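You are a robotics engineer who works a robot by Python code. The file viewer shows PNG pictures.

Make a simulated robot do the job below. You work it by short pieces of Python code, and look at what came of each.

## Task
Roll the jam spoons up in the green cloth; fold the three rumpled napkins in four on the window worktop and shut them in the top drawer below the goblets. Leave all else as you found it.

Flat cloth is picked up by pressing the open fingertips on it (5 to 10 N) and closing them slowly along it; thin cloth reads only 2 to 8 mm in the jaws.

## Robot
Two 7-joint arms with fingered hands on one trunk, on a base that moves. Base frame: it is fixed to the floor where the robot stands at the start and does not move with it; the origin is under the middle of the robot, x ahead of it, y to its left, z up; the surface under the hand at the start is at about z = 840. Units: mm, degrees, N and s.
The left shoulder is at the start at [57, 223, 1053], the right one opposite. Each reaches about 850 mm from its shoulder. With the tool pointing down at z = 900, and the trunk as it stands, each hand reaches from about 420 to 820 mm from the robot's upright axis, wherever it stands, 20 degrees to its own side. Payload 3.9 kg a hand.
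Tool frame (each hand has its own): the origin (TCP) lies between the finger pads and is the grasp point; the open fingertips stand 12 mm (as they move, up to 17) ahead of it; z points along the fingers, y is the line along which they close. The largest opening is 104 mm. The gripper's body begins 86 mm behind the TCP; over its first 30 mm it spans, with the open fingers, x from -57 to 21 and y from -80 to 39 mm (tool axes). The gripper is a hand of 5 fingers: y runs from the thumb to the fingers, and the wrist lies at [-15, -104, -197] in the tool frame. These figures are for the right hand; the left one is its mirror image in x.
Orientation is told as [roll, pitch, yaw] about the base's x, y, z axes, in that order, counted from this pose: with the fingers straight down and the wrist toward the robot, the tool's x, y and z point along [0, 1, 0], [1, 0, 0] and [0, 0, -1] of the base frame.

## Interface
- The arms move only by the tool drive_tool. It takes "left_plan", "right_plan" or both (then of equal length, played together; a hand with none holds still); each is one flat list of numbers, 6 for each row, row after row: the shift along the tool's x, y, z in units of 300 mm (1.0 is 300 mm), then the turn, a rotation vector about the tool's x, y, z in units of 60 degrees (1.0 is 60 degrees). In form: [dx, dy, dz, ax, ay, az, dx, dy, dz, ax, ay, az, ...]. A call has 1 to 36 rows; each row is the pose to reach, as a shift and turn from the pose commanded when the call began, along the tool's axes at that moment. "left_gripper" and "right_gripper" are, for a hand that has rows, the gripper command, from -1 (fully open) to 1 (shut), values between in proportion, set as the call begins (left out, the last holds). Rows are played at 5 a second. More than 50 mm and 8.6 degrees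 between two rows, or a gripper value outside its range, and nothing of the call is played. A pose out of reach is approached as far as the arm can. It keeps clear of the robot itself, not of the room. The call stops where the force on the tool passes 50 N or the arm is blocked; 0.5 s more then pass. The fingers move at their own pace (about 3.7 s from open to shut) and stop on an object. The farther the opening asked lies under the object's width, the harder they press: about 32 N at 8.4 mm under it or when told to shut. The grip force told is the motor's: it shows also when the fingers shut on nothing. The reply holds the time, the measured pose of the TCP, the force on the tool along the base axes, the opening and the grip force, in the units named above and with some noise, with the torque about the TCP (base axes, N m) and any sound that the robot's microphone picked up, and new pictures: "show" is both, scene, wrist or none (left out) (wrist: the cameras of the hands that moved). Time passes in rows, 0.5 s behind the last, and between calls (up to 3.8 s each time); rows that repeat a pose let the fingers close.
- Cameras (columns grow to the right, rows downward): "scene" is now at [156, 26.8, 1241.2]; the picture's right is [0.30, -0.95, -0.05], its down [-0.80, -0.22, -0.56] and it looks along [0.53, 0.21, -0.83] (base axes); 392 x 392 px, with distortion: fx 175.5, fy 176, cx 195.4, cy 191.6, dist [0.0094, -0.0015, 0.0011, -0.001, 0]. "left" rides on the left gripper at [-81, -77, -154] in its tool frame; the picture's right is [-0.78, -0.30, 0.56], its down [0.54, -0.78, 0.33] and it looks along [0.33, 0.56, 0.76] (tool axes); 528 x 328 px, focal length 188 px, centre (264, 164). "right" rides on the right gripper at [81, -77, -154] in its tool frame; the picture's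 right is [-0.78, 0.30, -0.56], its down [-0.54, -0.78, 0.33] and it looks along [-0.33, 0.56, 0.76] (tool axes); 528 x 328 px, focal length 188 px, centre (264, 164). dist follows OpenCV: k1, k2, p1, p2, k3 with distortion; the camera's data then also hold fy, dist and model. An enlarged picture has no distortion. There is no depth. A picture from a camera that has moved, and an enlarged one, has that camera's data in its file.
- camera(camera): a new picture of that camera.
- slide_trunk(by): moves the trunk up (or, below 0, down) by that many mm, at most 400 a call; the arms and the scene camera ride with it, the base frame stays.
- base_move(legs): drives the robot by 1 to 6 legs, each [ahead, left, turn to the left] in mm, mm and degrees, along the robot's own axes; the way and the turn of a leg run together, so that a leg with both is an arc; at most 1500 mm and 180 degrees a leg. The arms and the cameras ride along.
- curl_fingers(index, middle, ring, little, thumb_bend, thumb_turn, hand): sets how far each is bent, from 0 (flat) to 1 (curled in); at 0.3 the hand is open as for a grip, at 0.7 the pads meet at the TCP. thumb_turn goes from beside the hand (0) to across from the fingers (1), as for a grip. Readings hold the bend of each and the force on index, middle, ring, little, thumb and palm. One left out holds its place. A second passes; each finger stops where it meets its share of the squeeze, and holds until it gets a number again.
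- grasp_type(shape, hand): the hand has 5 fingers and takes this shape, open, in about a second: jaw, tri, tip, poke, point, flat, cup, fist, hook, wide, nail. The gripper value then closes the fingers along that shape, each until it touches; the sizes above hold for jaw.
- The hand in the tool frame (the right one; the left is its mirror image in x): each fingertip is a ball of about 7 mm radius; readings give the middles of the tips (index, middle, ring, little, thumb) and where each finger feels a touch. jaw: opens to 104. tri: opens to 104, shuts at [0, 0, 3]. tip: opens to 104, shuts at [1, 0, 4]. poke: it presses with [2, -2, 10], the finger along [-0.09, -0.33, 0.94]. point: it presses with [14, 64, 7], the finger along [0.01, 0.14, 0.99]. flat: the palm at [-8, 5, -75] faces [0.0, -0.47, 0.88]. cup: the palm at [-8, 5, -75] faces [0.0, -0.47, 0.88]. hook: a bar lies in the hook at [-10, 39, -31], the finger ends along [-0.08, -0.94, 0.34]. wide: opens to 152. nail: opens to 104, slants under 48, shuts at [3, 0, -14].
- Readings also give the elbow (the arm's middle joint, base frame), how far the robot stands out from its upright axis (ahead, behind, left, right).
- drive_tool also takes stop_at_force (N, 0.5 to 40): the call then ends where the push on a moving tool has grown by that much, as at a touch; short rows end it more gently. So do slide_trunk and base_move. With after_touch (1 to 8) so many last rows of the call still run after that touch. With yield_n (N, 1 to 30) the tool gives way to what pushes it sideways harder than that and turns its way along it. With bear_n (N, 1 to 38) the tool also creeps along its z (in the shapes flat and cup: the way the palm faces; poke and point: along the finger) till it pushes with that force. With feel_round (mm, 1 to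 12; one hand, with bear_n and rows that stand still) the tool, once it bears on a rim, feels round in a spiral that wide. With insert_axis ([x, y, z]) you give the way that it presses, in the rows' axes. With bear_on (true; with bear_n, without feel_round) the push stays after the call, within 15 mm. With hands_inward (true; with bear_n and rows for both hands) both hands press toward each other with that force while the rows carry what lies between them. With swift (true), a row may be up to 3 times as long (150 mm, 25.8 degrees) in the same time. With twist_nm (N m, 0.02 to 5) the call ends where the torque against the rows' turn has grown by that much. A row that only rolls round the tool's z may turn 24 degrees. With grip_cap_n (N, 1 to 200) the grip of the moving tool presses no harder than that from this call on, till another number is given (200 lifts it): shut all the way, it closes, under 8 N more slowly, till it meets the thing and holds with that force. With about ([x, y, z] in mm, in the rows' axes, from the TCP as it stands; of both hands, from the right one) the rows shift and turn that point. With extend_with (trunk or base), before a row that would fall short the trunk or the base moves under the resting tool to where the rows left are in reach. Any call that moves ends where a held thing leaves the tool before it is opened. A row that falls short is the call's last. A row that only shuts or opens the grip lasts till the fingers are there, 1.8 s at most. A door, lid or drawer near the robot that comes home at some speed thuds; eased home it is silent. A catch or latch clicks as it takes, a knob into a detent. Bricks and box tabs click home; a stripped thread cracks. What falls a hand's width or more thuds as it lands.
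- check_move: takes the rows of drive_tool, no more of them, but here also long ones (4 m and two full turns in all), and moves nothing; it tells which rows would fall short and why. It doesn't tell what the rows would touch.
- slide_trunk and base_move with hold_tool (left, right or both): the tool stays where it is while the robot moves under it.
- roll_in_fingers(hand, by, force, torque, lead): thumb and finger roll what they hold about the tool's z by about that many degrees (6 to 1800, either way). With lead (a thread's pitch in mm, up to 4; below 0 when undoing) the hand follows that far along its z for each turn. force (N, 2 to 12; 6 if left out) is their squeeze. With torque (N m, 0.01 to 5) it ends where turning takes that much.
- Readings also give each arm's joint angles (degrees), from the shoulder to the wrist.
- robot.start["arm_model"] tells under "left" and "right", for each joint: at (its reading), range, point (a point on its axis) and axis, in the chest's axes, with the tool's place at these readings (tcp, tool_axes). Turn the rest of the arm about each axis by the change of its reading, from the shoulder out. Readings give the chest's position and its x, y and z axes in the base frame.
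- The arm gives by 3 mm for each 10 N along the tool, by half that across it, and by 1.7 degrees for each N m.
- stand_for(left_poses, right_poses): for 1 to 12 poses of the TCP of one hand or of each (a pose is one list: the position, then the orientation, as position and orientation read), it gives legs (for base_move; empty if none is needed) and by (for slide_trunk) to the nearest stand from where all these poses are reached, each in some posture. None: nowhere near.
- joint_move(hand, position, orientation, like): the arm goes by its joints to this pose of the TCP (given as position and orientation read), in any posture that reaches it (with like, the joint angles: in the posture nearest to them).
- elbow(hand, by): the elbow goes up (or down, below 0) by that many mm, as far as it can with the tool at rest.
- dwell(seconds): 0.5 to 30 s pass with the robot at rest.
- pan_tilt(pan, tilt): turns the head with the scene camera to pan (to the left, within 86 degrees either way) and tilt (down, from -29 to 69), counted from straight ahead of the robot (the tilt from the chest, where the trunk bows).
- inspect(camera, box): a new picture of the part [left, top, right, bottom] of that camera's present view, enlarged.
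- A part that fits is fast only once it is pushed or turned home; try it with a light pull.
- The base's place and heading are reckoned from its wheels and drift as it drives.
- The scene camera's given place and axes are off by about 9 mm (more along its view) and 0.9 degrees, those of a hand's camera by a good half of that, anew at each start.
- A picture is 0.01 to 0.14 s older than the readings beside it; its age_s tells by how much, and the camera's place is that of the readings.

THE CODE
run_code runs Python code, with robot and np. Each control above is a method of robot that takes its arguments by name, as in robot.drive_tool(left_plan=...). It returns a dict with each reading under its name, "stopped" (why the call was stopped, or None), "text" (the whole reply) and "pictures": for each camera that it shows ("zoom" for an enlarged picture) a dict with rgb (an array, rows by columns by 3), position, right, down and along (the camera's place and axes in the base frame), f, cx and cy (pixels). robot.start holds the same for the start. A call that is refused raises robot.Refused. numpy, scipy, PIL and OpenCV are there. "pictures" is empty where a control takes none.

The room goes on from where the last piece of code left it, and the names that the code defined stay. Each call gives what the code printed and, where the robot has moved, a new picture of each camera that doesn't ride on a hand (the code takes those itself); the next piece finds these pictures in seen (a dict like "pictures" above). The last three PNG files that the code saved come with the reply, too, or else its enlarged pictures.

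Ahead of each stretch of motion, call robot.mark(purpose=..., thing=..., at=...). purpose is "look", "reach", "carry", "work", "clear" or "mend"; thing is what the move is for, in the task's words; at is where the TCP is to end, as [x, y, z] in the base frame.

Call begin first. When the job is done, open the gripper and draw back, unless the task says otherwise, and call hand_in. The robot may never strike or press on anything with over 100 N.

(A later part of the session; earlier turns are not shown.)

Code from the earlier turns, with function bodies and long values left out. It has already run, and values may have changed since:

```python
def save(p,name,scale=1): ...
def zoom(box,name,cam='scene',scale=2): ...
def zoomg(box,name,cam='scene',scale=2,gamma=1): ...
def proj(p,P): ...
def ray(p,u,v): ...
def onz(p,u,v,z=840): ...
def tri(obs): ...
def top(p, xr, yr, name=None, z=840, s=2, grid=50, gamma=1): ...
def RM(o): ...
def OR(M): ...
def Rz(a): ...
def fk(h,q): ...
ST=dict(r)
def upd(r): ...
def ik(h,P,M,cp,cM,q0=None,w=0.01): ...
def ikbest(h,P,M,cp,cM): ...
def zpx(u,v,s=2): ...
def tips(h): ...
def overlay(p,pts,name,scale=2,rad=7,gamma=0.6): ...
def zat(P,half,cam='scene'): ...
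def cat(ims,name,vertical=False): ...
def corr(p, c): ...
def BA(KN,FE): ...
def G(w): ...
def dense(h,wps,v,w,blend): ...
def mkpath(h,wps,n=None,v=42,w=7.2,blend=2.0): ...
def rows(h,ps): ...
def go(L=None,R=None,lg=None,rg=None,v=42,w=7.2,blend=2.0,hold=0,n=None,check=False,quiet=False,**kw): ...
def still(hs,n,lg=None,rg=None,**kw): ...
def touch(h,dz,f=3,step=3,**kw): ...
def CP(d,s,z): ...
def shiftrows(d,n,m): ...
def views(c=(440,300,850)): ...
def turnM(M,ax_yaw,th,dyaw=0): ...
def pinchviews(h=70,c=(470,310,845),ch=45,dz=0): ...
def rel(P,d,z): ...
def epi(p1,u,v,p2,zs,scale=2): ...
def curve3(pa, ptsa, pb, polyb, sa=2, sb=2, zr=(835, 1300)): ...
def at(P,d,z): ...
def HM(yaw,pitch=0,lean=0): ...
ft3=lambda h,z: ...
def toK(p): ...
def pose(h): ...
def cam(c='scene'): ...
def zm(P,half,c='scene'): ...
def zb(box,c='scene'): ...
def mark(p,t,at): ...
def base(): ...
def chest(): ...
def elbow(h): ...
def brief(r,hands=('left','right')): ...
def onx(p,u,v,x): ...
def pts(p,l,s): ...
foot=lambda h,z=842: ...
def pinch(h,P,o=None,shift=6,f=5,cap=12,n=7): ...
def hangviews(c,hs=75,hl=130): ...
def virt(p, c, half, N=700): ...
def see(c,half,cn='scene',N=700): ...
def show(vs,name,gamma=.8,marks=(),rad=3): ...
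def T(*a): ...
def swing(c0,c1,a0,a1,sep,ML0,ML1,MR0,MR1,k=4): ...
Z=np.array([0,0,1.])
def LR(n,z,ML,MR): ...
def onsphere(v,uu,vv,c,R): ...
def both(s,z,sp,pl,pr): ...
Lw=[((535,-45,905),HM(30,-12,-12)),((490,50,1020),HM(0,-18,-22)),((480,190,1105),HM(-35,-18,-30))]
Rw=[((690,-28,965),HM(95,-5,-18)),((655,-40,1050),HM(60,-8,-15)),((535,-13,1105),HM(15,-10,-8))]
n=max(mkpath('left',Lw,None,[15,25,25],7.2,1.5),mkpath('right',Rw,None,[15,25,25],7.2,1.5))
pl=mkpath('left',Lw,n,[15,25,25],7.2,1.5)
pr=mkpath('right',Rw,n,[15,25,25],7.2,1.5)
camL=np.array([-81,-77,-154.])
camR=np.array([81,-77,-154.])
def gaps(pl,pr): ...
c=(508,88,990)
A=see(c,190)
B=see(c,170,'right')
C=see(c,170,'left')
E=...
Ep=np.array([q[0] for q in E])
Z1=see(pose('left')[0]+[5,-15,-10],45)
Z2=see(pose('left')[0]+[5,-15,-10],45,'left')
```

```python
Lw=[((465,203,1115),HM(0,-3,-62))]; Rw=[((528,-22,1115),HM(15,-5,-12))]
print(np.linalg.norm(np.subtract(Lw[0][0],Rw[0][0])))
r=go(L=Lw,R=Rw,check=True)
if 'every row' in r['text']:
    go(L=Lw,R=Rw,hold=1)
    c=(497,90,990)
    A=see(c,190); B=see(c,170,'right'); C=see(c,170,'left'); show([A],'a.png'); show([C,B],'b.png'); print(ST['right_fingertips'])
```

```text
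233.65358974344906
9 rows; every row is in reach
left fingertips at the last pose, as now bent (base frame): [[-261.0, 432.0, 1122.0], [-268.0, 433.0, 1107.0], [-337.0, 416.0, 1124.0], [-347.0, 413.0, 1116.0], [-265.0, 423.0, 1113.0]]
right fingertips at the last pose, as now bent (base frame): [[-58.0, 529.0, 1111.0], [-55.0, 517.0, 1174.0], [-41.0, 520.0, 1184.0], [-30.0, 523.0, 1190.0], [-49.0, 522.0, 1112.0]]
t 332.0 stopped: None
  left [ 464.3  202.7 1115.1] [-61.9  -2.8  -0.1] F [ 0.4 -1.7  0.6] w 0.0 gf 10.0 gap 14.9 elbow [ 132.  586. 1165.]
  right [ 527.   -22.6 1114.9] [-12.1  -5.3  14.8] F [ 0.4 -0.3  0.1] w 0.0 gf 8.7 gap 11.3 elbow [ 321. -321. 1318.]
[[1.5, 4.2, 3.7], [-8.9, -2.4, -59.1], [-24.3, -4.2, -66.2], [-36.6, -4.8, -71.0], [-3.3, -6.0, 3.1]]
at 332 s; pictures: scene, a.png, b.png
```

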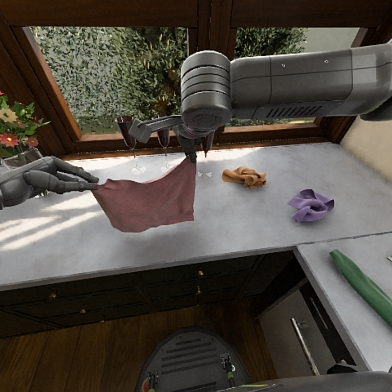

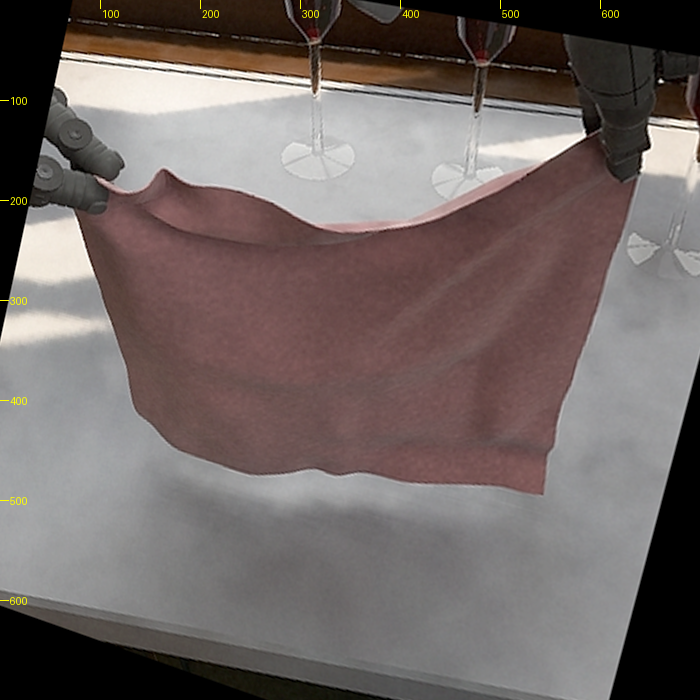

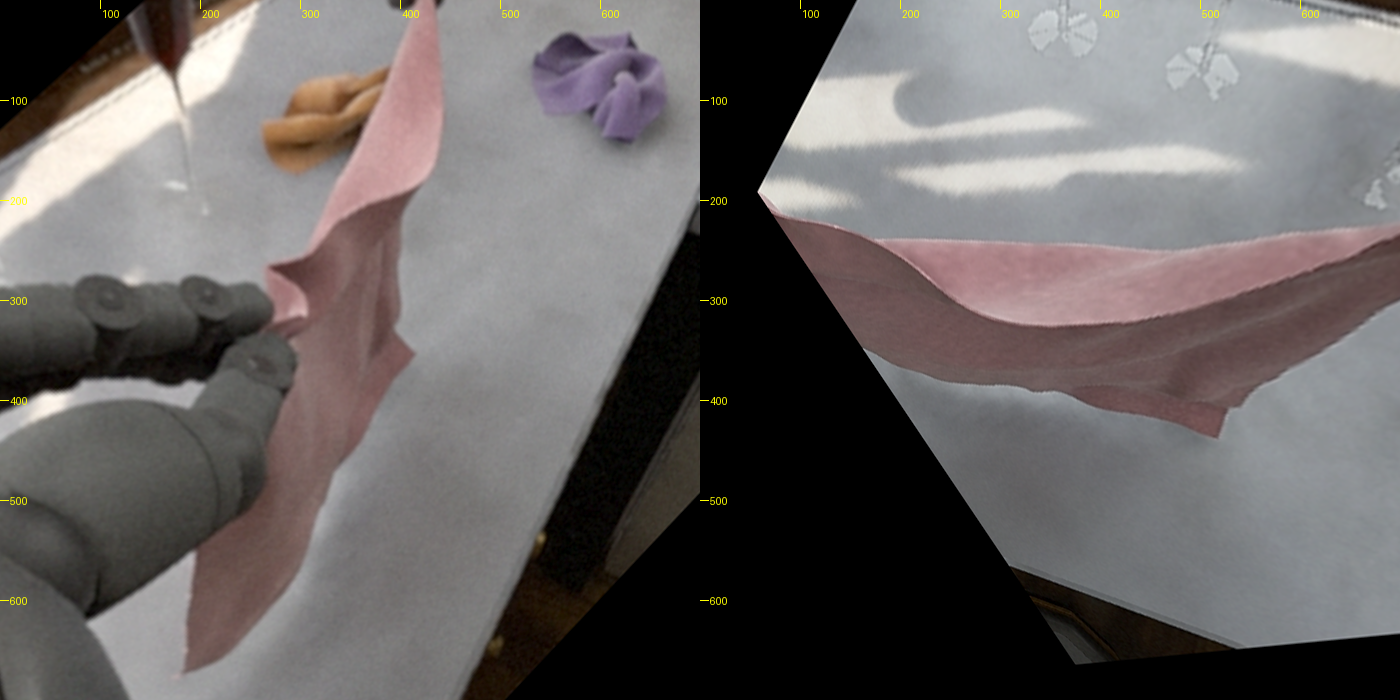

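```python
print(T((A,543,494),(B,518,438),(C,415,353)),T((A,133,410),(C,183,677)))
a=105.6; u=np.array([np.cos(np.radians(a)),np.sin(np.radians(a)),0]); nn=np.array([u[1],-u[0],0])   # nn = far
C0=np.array([496,90,0.]); sep=242
W=[LR(18,1088,HM(3,-3,-62),HM(15,-5,-12)),LR(158,955,HM(8,5,-58),HM(15,5,-12))]
Lw=[w_[0] for w_ in W]; Rw=[w_[1] for w_ in W]
r=go(L=Lw,R=Rw,check=True,v=22,blend=1.2)
if 'every row' in r['text']:
    mark('work','red napkin',Lw[-1][0])
    go(L=Lw,R=Rw,v=22,blend=1.2,hold=1)
    S=zm((570,110,870),85); top(S,(400,780),(-90,290),'a.png',s=2.1,z=842)
    c=(590,115,880); A=see(c,170); C=see(c,170,'left'); show([A,C],'b.png')
```

```text
(array([514. , -30.6, 860.6]), array([1.7, 2.2, 0.6])) (array([504.4, 233.7, 893.7]), array([1.7, 1.7]))
12 rows; every row is in reach
left fingertips at the last pose, as now bent (base frame): [[-329.0, 578.0, 962.0], [-337.0, 575.0, 947.0], [-403.0, 552.0, 970.0], [-412.0, 547.0, 963.0], [-333.0, 567.0, 954.0]]
right fingertips at the last pose, as now bent (base frame): [[-120.0, 674.0, 950.0], [-121.0, 673.0, 1015.0], [-108.0, 678.0, 1025.0], [-97.0, 682.0, 1031.0], [-110.0, 668.0, 953.0]]
t 335.9 stopped: None
  left [616.8 249.2 955.7] [-58.3   4.7   7.9] F [ 0.3 -1.6  0.7] w 0.0 gf 10.5 gap 14.9 elbow [ 233.  546. 1122.]
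  right [680.4  18.  954.9] [-11.5   4.9  15.2] F [ 0.2 -0.5  0.4] w 0.0 gf 9.1 gap 11.3 elbow [ 392. -209. 1208.]
at 336 s; pictures: scene, a.png, b.png
```

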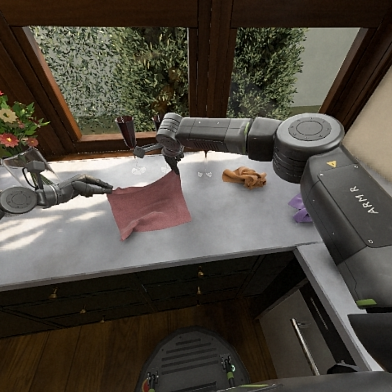

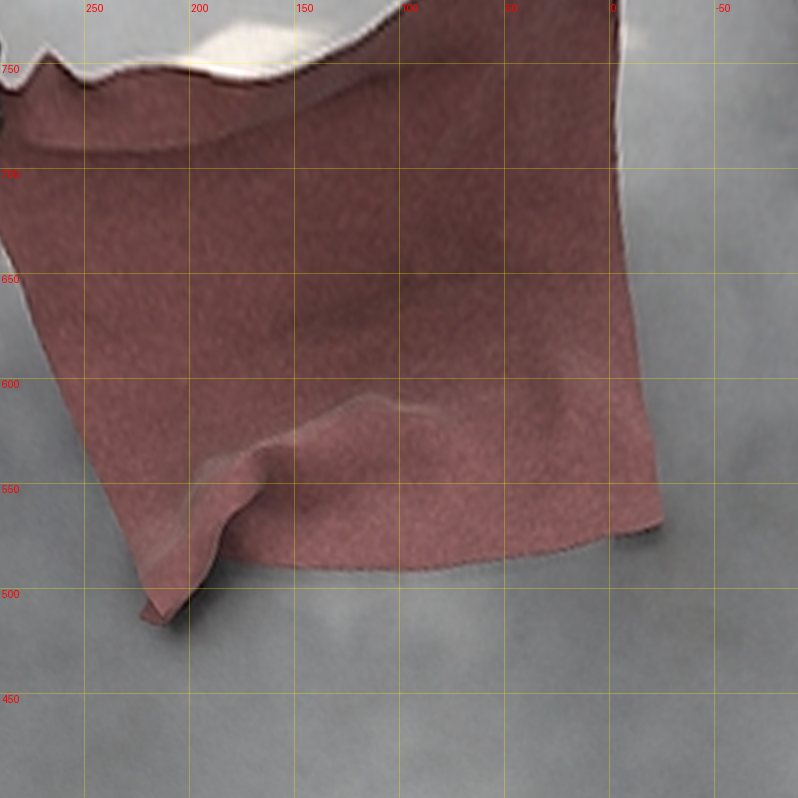

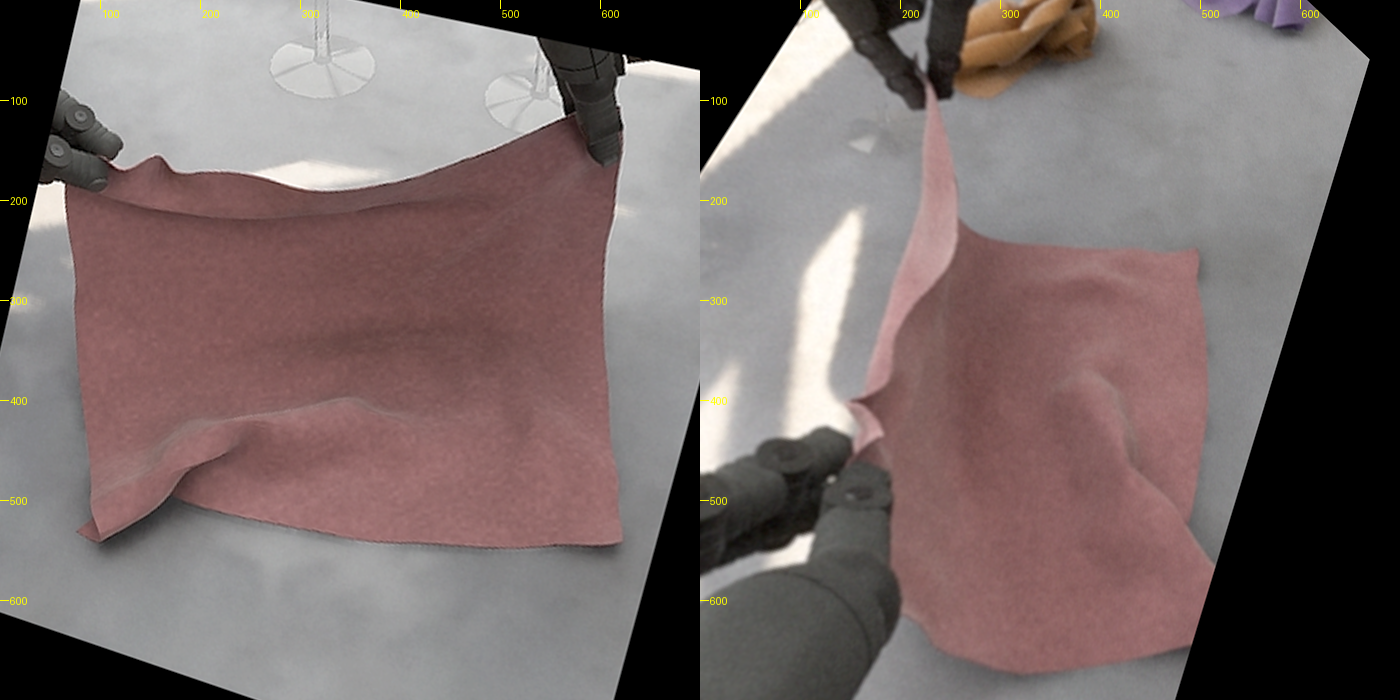

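```python
c=(520,190,850); A=see(c,65); B=see(c,65,'right'); C=see(c,65,'left'); show([A,B],'a.png',gamma=.65); show([C],'b.png',gamma=.65)
```

```text
at 336 s; pictures: a.png, b.png
```

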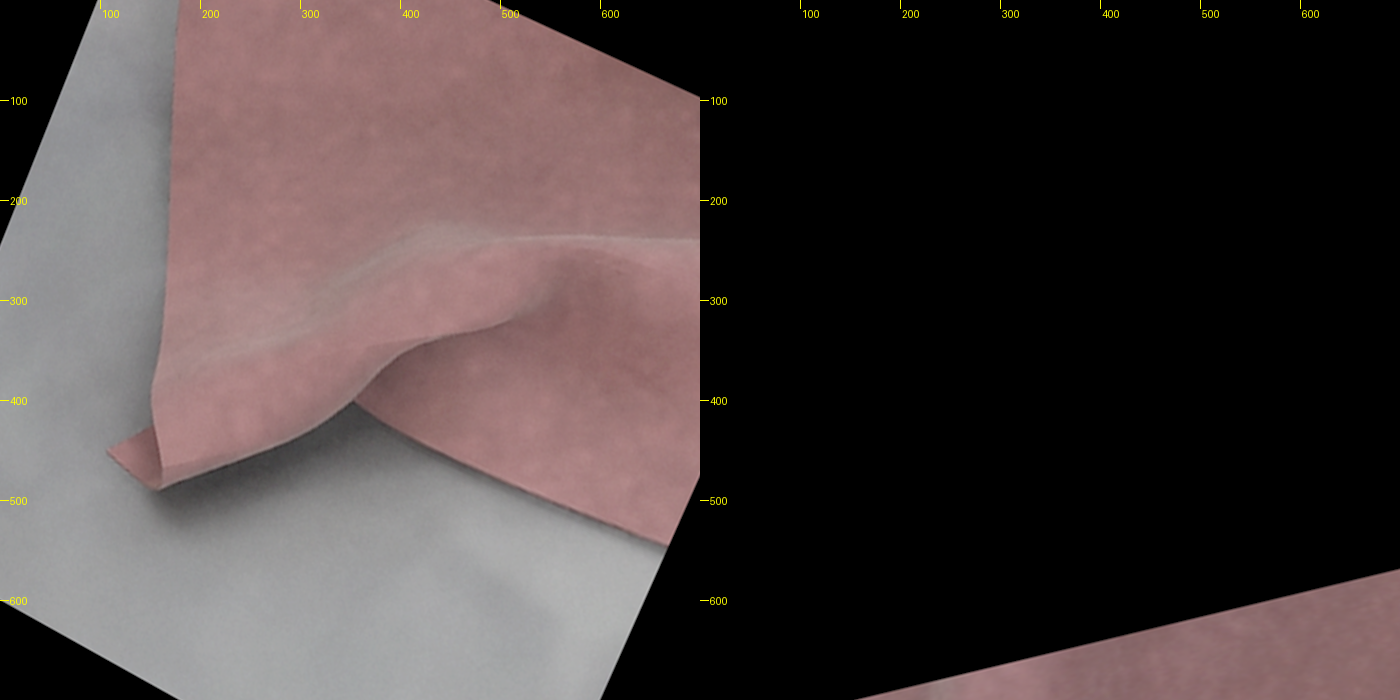

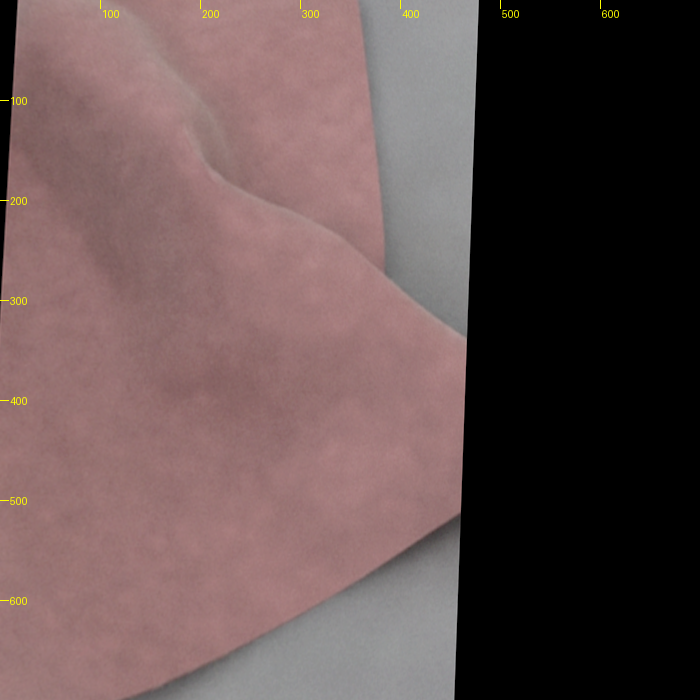

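```python
sep=247
l,r_=LR(203,950,HM(8,0,-58),HM(15,-18,-10)); l=(l[0]+12*nn,l[1])
print(l[0],r_[0])
r=go(L=[l],R=[r_],check=True,v=14)
if 'every row' in r['text']:
    mark('work','red napkin',l[0])
    go(L=[l],R=[r_],v=14,hold=1)
    S=zm((600,120,870),85); top(S,(430,810),(-70,310),'a.png',s=2.1,z=842)
    c=(630,125,880); A=see(c,170); C=see(c,170,'left'); show([A,C],'b.png')
```

```text
[669.9 266.8 950. ] [724.7  25.6 950. ]
6 rows; every row is in reach
left fingertips at the last pose, as now bent (base frame): [[-354.0, 628.0, 957.0], [-363.0, 625.0, 942.0], [-427.0, 601.0, 965.0], [-437.0, 596.0, 957.0], [-358.0, 617.0, 948.0]]
right fingertips at the last pose, as now bent (base frame): [[-134.0, 718.0, 947.0], [-124.0, 695.0, 1006.0], [-109.0, 696.0, 1015.0], [-98.0, 698.0, 1020.0], [-125.0, 711.0, 946.0]]
t 337.5 stopped: None
  left [670.6 266.6 950.1] [-57.8   0.2   8.1] F [ 0.3 -1.6  0.5] w 0.0 gf 10.1 gap 14.9 elbow [ 259.  525. 1094.]
  right [725.5  25.5 950.1] [-10.2 -18.1  15.1] F [-0.1  0.1 -0.1] w 0.0 gf 9.1 gap 11.3 elbow [ 391. -233. 1192.]
at 338 s; pictures: scene, a.png, b.png
```

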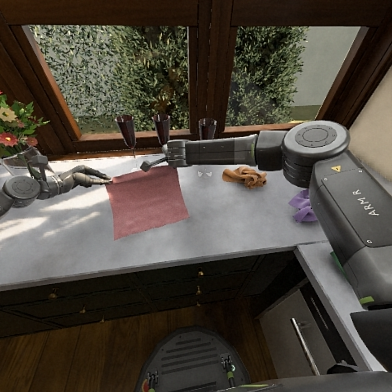

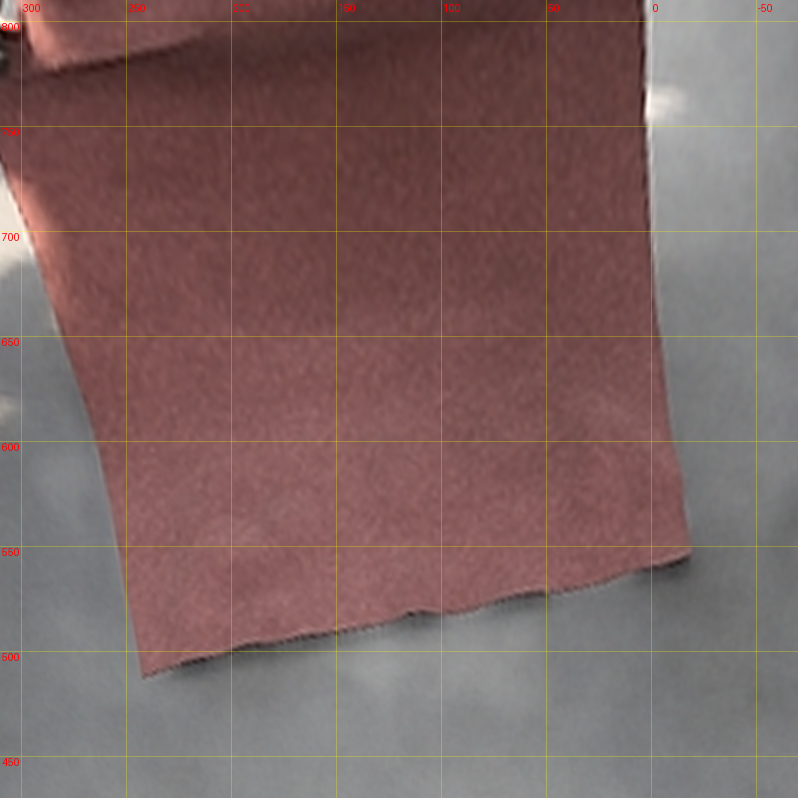

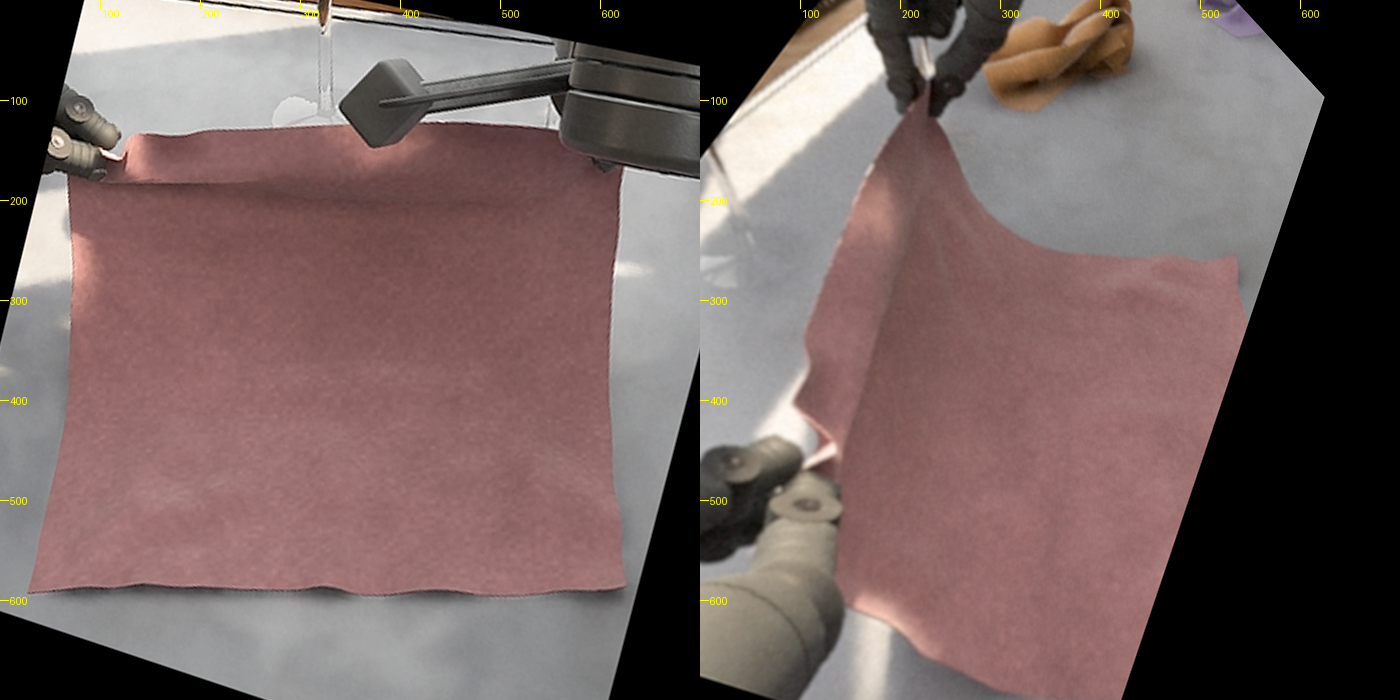

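```python
def foldpath(BL,BR,offL,offR,ML,MR,half=131,zend=860):
    # BL,BR: bottom corners; off=(from side edge, from held edge); ML,MR lists of 4 orientations
    BL=np.array([*BL,0.]);BR=np.array([*BR,0.]); u=(BL-BR)/np.linalg.norm(BL-BR); f=np.array([u[1],-u[0],0])
    Lw=[];Rw=[]
    for i,(t,h) in enumerate([(.95,.83),(.50,.66),(.16,.37),(0,None)]):
        z=zend if h is None else 840+h*half
        Lw.append((BL-offL[0]*u+(offL[1]+t*(half-offL[1]))*f+z*Z,ML[i])); Rw.append((BR+offR[0]*u+(offR[1]+t*(half-offR[1]))*f+z*Z,MR[i]))
    return Lw,Rw
Lw,Rw=foldpath((487,243),(545,-18),(9,18),(13,10),[HM(-5,-8,-55),HM(-30,-22,-42),HM(-50,-30,-25),HM(-62,-34,-12)],[HM(13,-20,-8),HM(10,-27,-5),HM(7,-33,0),HM(5,-35,0)])
print([np.round(x[0]) for x in Lw],[np.round(x[0]) for x in Rw])
r=go(L=Lw,R=Rw,check=True,v=20,blend=1.2)
if 'every row' in r['text']:
    mark('work','red napkin',Lw[-1][0])
    go(L=Lw,R=Rw,v=20,blend=1.2,hold=1)
    S=zm((570,120,860),80); top(S,(410,790),(-70,310),'a.png',s=2.1,z=848)
    c=(570,125,850); A=see(c,160,'left'); C=see(c,160,'right'); show([A,C],'b.png')
```

```text
[array([611., 261., 949.]), array([562., 250., 926.]), array([524., 242., 888.]), array([507., 238., 860.])] [array([664.,  22., 949.]), array([611.,  10., 926.]), array([571.,   1., 888.]), array([552.,  -3., 860.])]
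13 rows; every row is in reach
left fingertips at the last pose, as now bent (base frame): [[-303.0, 459.0, 859.0], [-311.0, 473.0, 856.0], [-362.0, 475.0, 907.0], [-372.0, 484.0, 908.0], [-315.0, 464.0, 853.0]]
right fingertips at the last pose, as now bent (base frame): [[-80.0, 551.0, 859.0], [-60.0, 514.0, 908.0], [-43.0, 512.0, 912.0], [-31.0, 512.0, 915.0], [-73.0, 544.0, 854.0]]
t 341.0 stopped: None
  left [506.7 238.8 859.3] [-11.6 -34.  -62.2] F [ 0.2 -1.8  0.8] w 0.0 gf 10.4 gap 12.6 elbow [ 185.  537. 1020.]
  right [551.5  -3.8 859.9] [ -0.3 -34.6   5.2] F [ 0.   0.7 -0.3] w 0.0 gf 9.0 gap 11.8 elbow [ 366. -307. 1102.]
at 341 s; pictures: scene, a.png, b.png
```

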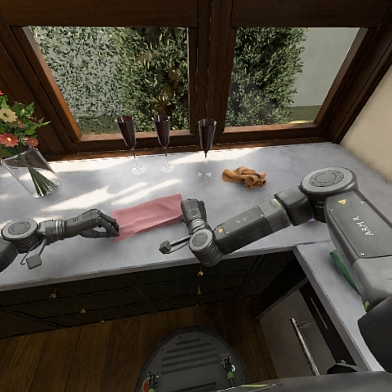

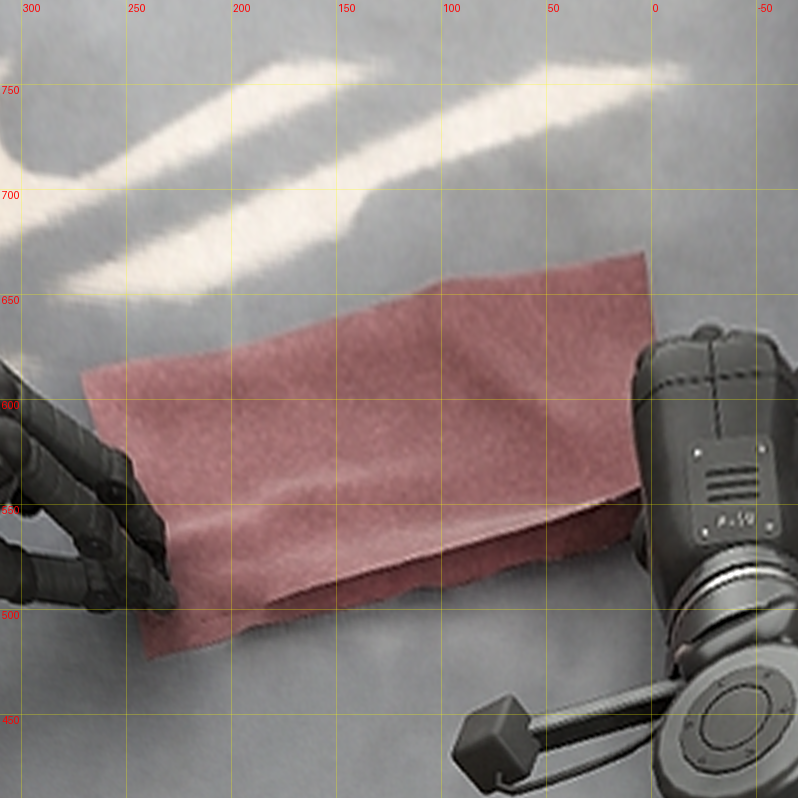

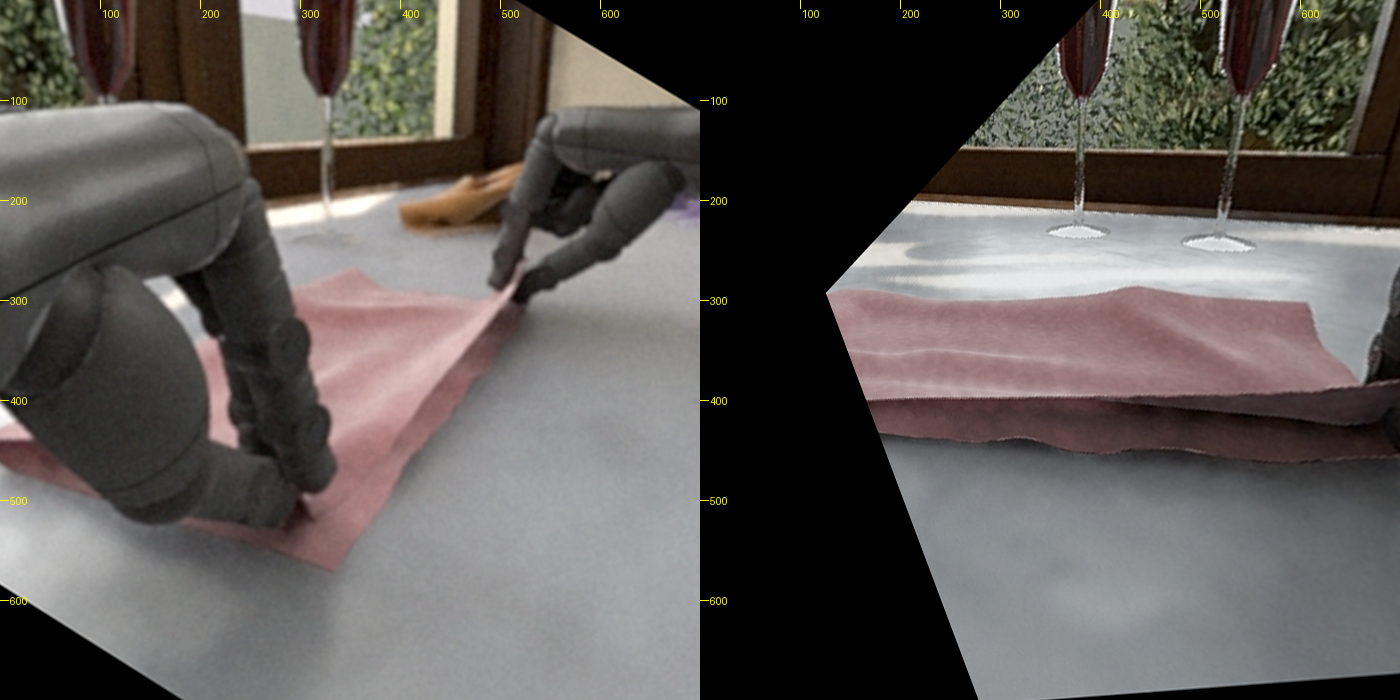

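```python
u=np.array([-.217,.976,0]); nn=np.array([.976,.217,0])
PL=pose('left')[0]; PR=pose('right')[0]
go(L=[(PL-4*nn,None)],R=[(PR-6*nn,None)],n=1,quiet=True)
mark('clear','red napkin',PL+60*u+50*Z)
PL=pose('left')[0]; PR=pose('right')[0]
go(L=[(PL+2*Z,None)],R=[(PR+2*Z,None)],n=2,hold=1,lg=G(14),rg=G(14),quiet=True)
Lw=[(PL+28*u+6*Z,None),(PL+45*u+25*nn+70*Z,HM(-70,-15,-5))]; Rw=[(PR-22*nn-18*u+6*Z,None),(PR-20*nn-10*u+80*Z,HM(35,-22,-3))]
go(L=Lw,R=Rw,v=[12,25],blend=1.2,lg=G(32))
r=robot.grasp_type(shape='tri',hand='right'); upd(r)
S=zm((570,120,850),80); top(S,(410,790),(-70,310),'a.png',s=2.1,z=845)
c=(570,125,850); A=see(c,160,'left'); C=see(c,160,'right'); show([A,C],'b.png')
```

```text
t 345.1 stopped: None
  left [517.8 287.3 929.2] [ -5.1 -15.1 -69.9] F [ 0.2 -0.7  0.6] w 31.6 gf 0.1 gap 48.8 elbow [ 212.  549. 1082.]
  right [527.1 -19.5 940. ] [ -3.  -22.1  34.9] F [-0.  -0.1 -0.4] w 15.7 gf 0.1 gap 29.2 elbow [ 322. -381. 1228.]
at 347 s; pictures: scene, a.png, b.png
```

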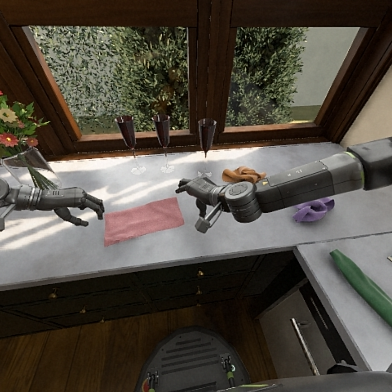

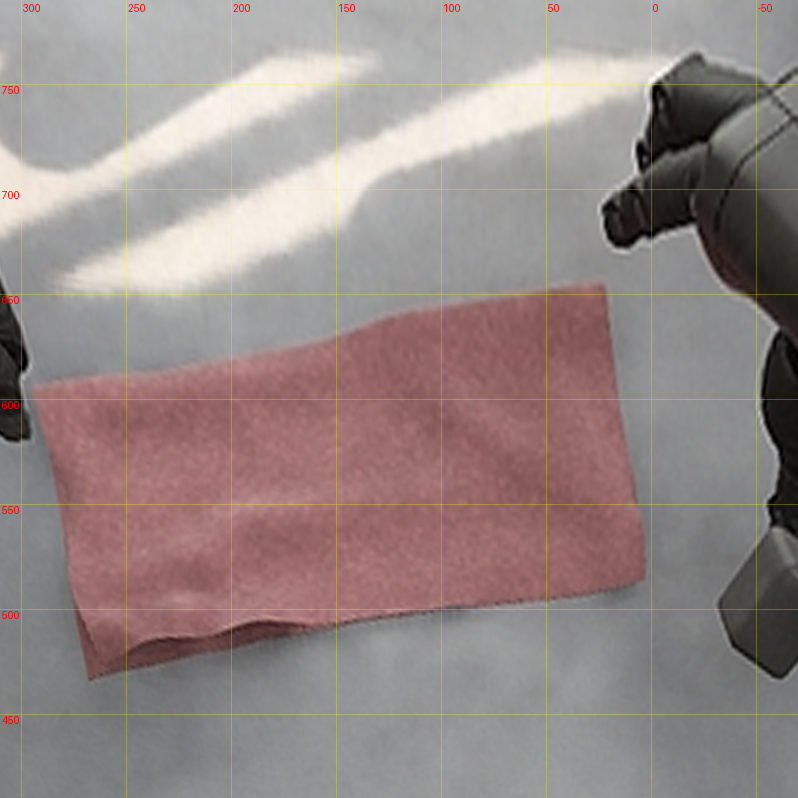

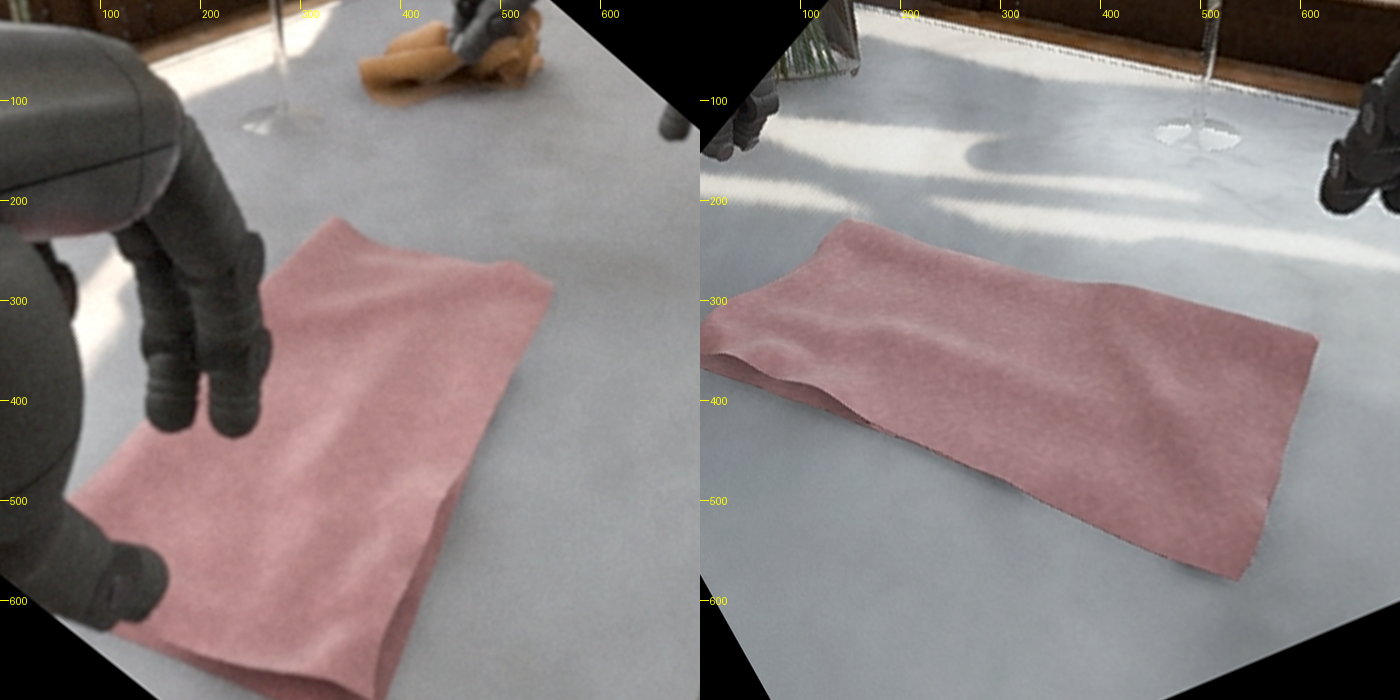

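```python
a=9.5; nn=np.array([np.cos(np.radians(a)),np.sin(np.radians(a)),0]); u=np.array([-nn[1],nn[0],0])
Pn=np.array([510,138.7,0]); Pf=np.array([611,156,0])
MLc=HM(a-90,0,0); MRc=HM(a+90,0,-12)
Lw=[(Pf+25*u+915*Z,MLc),(Pf+875*Z,MLc)]; Rw=[(Pn-45*u+925*Z,HM(a+80,-5,-12)),(Pn+875*Z,MRc)]
r=go(L=Lw,R=Rw,check=True,v=[22,15],blend=1.5)
if 'every row' in r['text']:
    mark('reach','red napkin middle',Pf+875*Z)
    go(L=Lw,R=Rw,v=[22,15],blend=1.5,lg=G(32),rg=G(32),hold=3)
    c=(560,147,900); A=see(c,170); C=see(c,150,'right'); show([A,C],'a.png')
    print(np.round(tips('left')[[0,1,4]]),np.round(tips('right')[[0,1,4]]))
```

```text
14 rows; every row is in reach
left fingertips at the last pose, as now bent (base frame): [[-219.0, 580.0, 871.0], [-225.0, 597.0, 871.0], [-258.0, 603.0, 931.0], [-263.0, 613.0, 937.0], [-267.0, 574.0, 872.0]]
right fingertips at the last pose, as now bent (base frame): [[-265.0, 459.0, 871.0], [-271.0, 475.0, 874.0], [-209.0, 499.0, 935.0], [-211.0, 508.0, 943.0], [-155.0, 503.0, 874.0]]
t 352.8 stopped: None
  left [610.5 156.5 875.4] [ -0.1  -0.1 -80.7] F [-0.2 -0.7  0.6] w 31.6 gf 0.1 gap 48.8 elbow [ 347.  417. 1066.]
  right [510.  138.9 875.3] [-12.3   0.   99.5] F [ 0.1 -0.2  0.1] w 33.8 gf 0.1 gap 48.0 elbow [ 375. -158. 1276.]
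[[605. 132. 871.]
 [623. 135. 872.]
 [607. 181. 872.]] [[498. 160. 870.]
 [516. 164. 873.]
 [515. 115. 872.]]
at 353 s; pictures: scene, a.png
```

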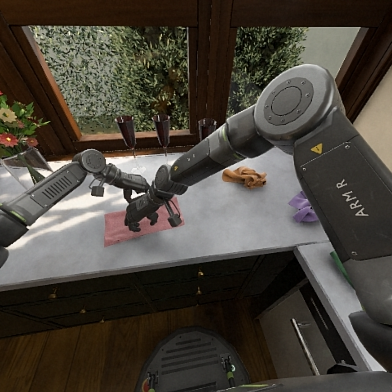

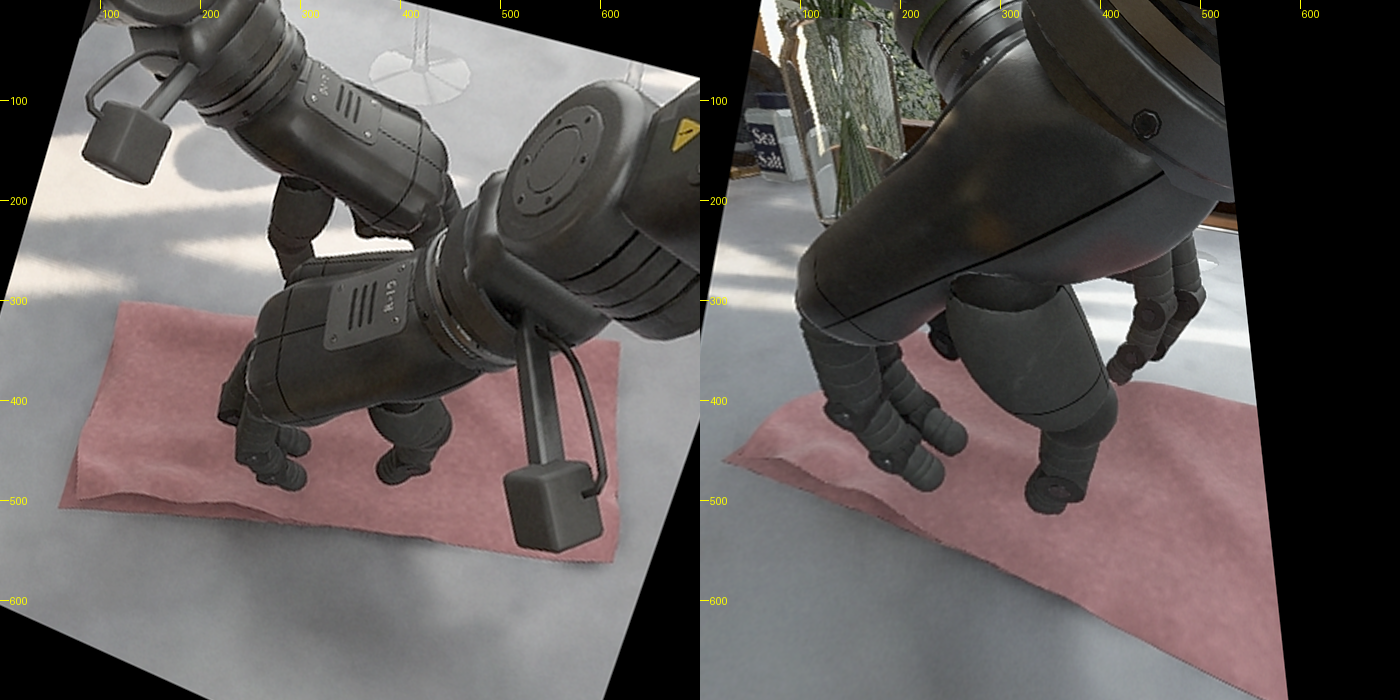

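```python
def pinch2(PL,PR,f=6,cap=14,n=7):
    go(L=[(PL,None)],R=[(PR,None)],v=10,quiet=True)
    r=robot.drive_tool(left_plan=[0.]*18,right_plan=[0.]*18,bear_n=f); brief(r)
    r=robot.drive_tool(left_plan=[0.]*6*n,right_plan=[0.]*6*n,left_gripper=1,right_gripper=1,bear_n=f,grip_cap_n=cap); brief(r); return r
mark('reach','red napkin middle',Pf+853*Z)
r=pinch2(Pf+[1,0,855],Pn+[3,0.5,856])
print(ST['left_fingertips'],ST['right_fingertips'])
c=(540,145,860); A=see(c,110); C=see(c,90,'right'); D=see(c,90,'left'); show([A,C],'a.png'); show([D],'b.png')
```

```text
t 354.9 stopped: None
  left [611.7 155.5 853.1] [  0.1   0.1 -80.6] F [-0.1 -0.2  6.1] w 31.9 gf 0.1 gap 48.8 elbow [ 346.  411. 1056.]
  right [514.  140.2 854.2] [-12.3  -0.4  99.5] F [-1.5 -0.3  7.3] w 33.2 gf 0.1 gap 47.2 elbow [ 383. -162. 1251.]
t 358.9 stopped: None
  left [612.  155.7 854.8] [  0.1   0.1 -80.6] F [-1.  -0.2  6. ] w 0.0 gf 13.8 gap 15.7 elbow [ 346.  411. 1056.]
  right [515.  139.9 854.6] [-12.5  -0.1  99.4] F [0.4 0.5 6.1] w 0.0 gf 14.1 gap 16.9 elbow [ 383. -161. 1253.]
[[-8.0, 6.7, 4.8], [9.8, 6.6, 5.2], [25.4, -4.6, -66.5], [36.9, -5.5, -70.9], [1.2, -6.0, 4.5]] [[9.1, 1.7, 4.7], [-6.9, 2.3, 5.0], [-25.0, -4.4, -66.2], [-37.1, -5.9, -69.7], [-0.7, -12.1, 4.1]]
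at 359 s; pictures: scene, a.png, b.png
```

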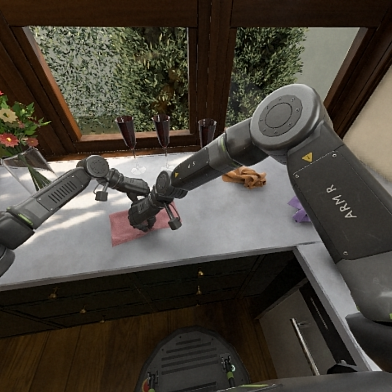

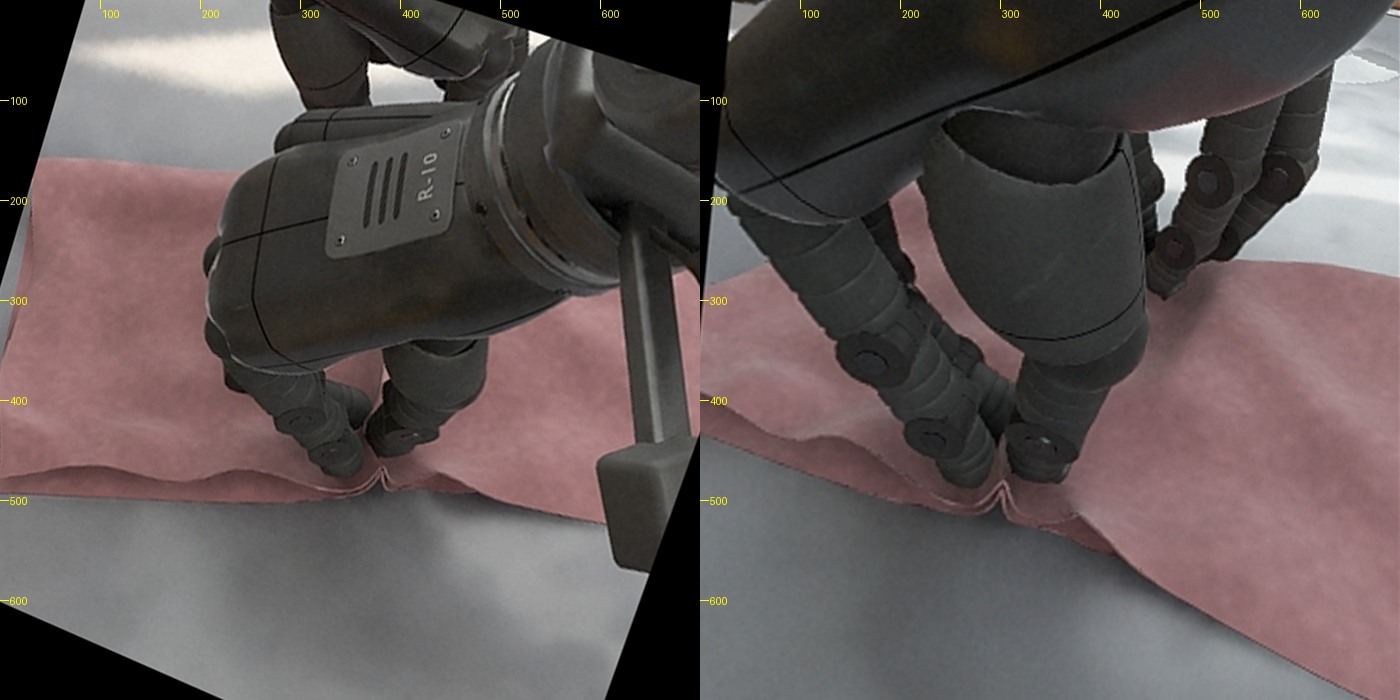

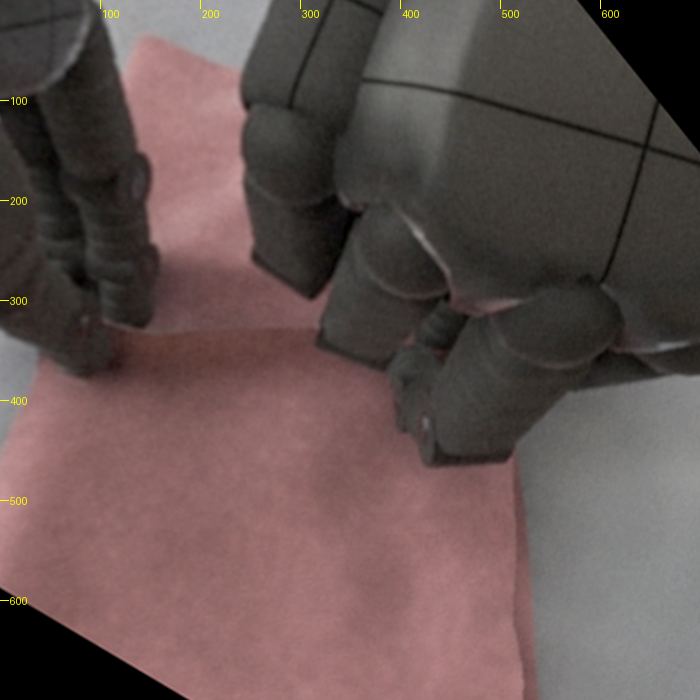

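```python
PL=pose('left')[0]; PR=pose('right')[0]; d=np.linalg.norm(PL-PR); print(d)
Lw=[(PL+25*Z,None),((460+d,165,985),HM(-90,0,0))]; Rw=[(PR+25*Z,None),((460,168,985),HM(90,0,-12))]
L2=Lw+[((445+d,205,968),HM(-90,-5,0)),((445+d,255,940),HM(-90,-10,0)),((445+d,368,860),HM(-90,-20,0))]
R2=Rw+[((445,208,968),HM(90,0,-12)),((445,258,940),HM(90,0,-12)),((445,371,860),HM(90,0,-12))]
r=go(L=L2,R=R2,check=True,v=[8,18,20,20,20],blend=1.2)
mark('work','red napkin',Lw[-1][0])
go(L=Lw,R=Rw,v=[8,18],blend=1.2,hold=1)
c=(500,165,920); A=see(c,120); C=see(c,110,'right'); D=see(c,110,'left'); show([A,C],'a.png'); show([D],'b.png')
```

```text
98.32481884041277
24 rows; right hand would fall short: row 24 (row 24: joint 2 at its end (1 is at the shoulder); short by 9.0 mm and 0.0 degrees; no clear posture reaches the last pose from here; it does with the base 71.0 mm ahead and 71.0 to the left; it does with the tool turned by [-12.0, 9.0, 2.0] degrees about the base axes; with extend_with the robot looks for a place from which the rows are in reach)
left fingertips at the last pose, as now bent (base frame): [[-434.0, 477.0, 855.0], [-438.0, 495.0, 855.0], [-474.0, 505.0, 918.0], [-479.0, 516.0, 922.0], [-448.0, 484.0, 851.0]]
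right fingertips at the last pose, as now bent (base frame): [[-431.0, 376.0, 851.0], [-435.0, 392.0, 854.0], [-428.0, 396.0, 927.0], [-429.0, 407.0, 933.0], [-420.0, 387.0, 853.0]]
t 361.9 stopped: None
  left [559.2 165.9 982.7] [ -0.2   0.  -90.1] F [-0.3 -0.6  0.5] w 0.0 gf 14.2 gap 16.3 elbow [ 339.  446. 1105.]
  right [460.2 167.5 982.4] [-11.8   0.2  90.2] F [-0.  -0.1  0. ] w 0.0 gf 14.2 gap 15.8 elbow [ 326. -155. 1362.]
at 362 s; pictures: scene, a.png, b.png
```

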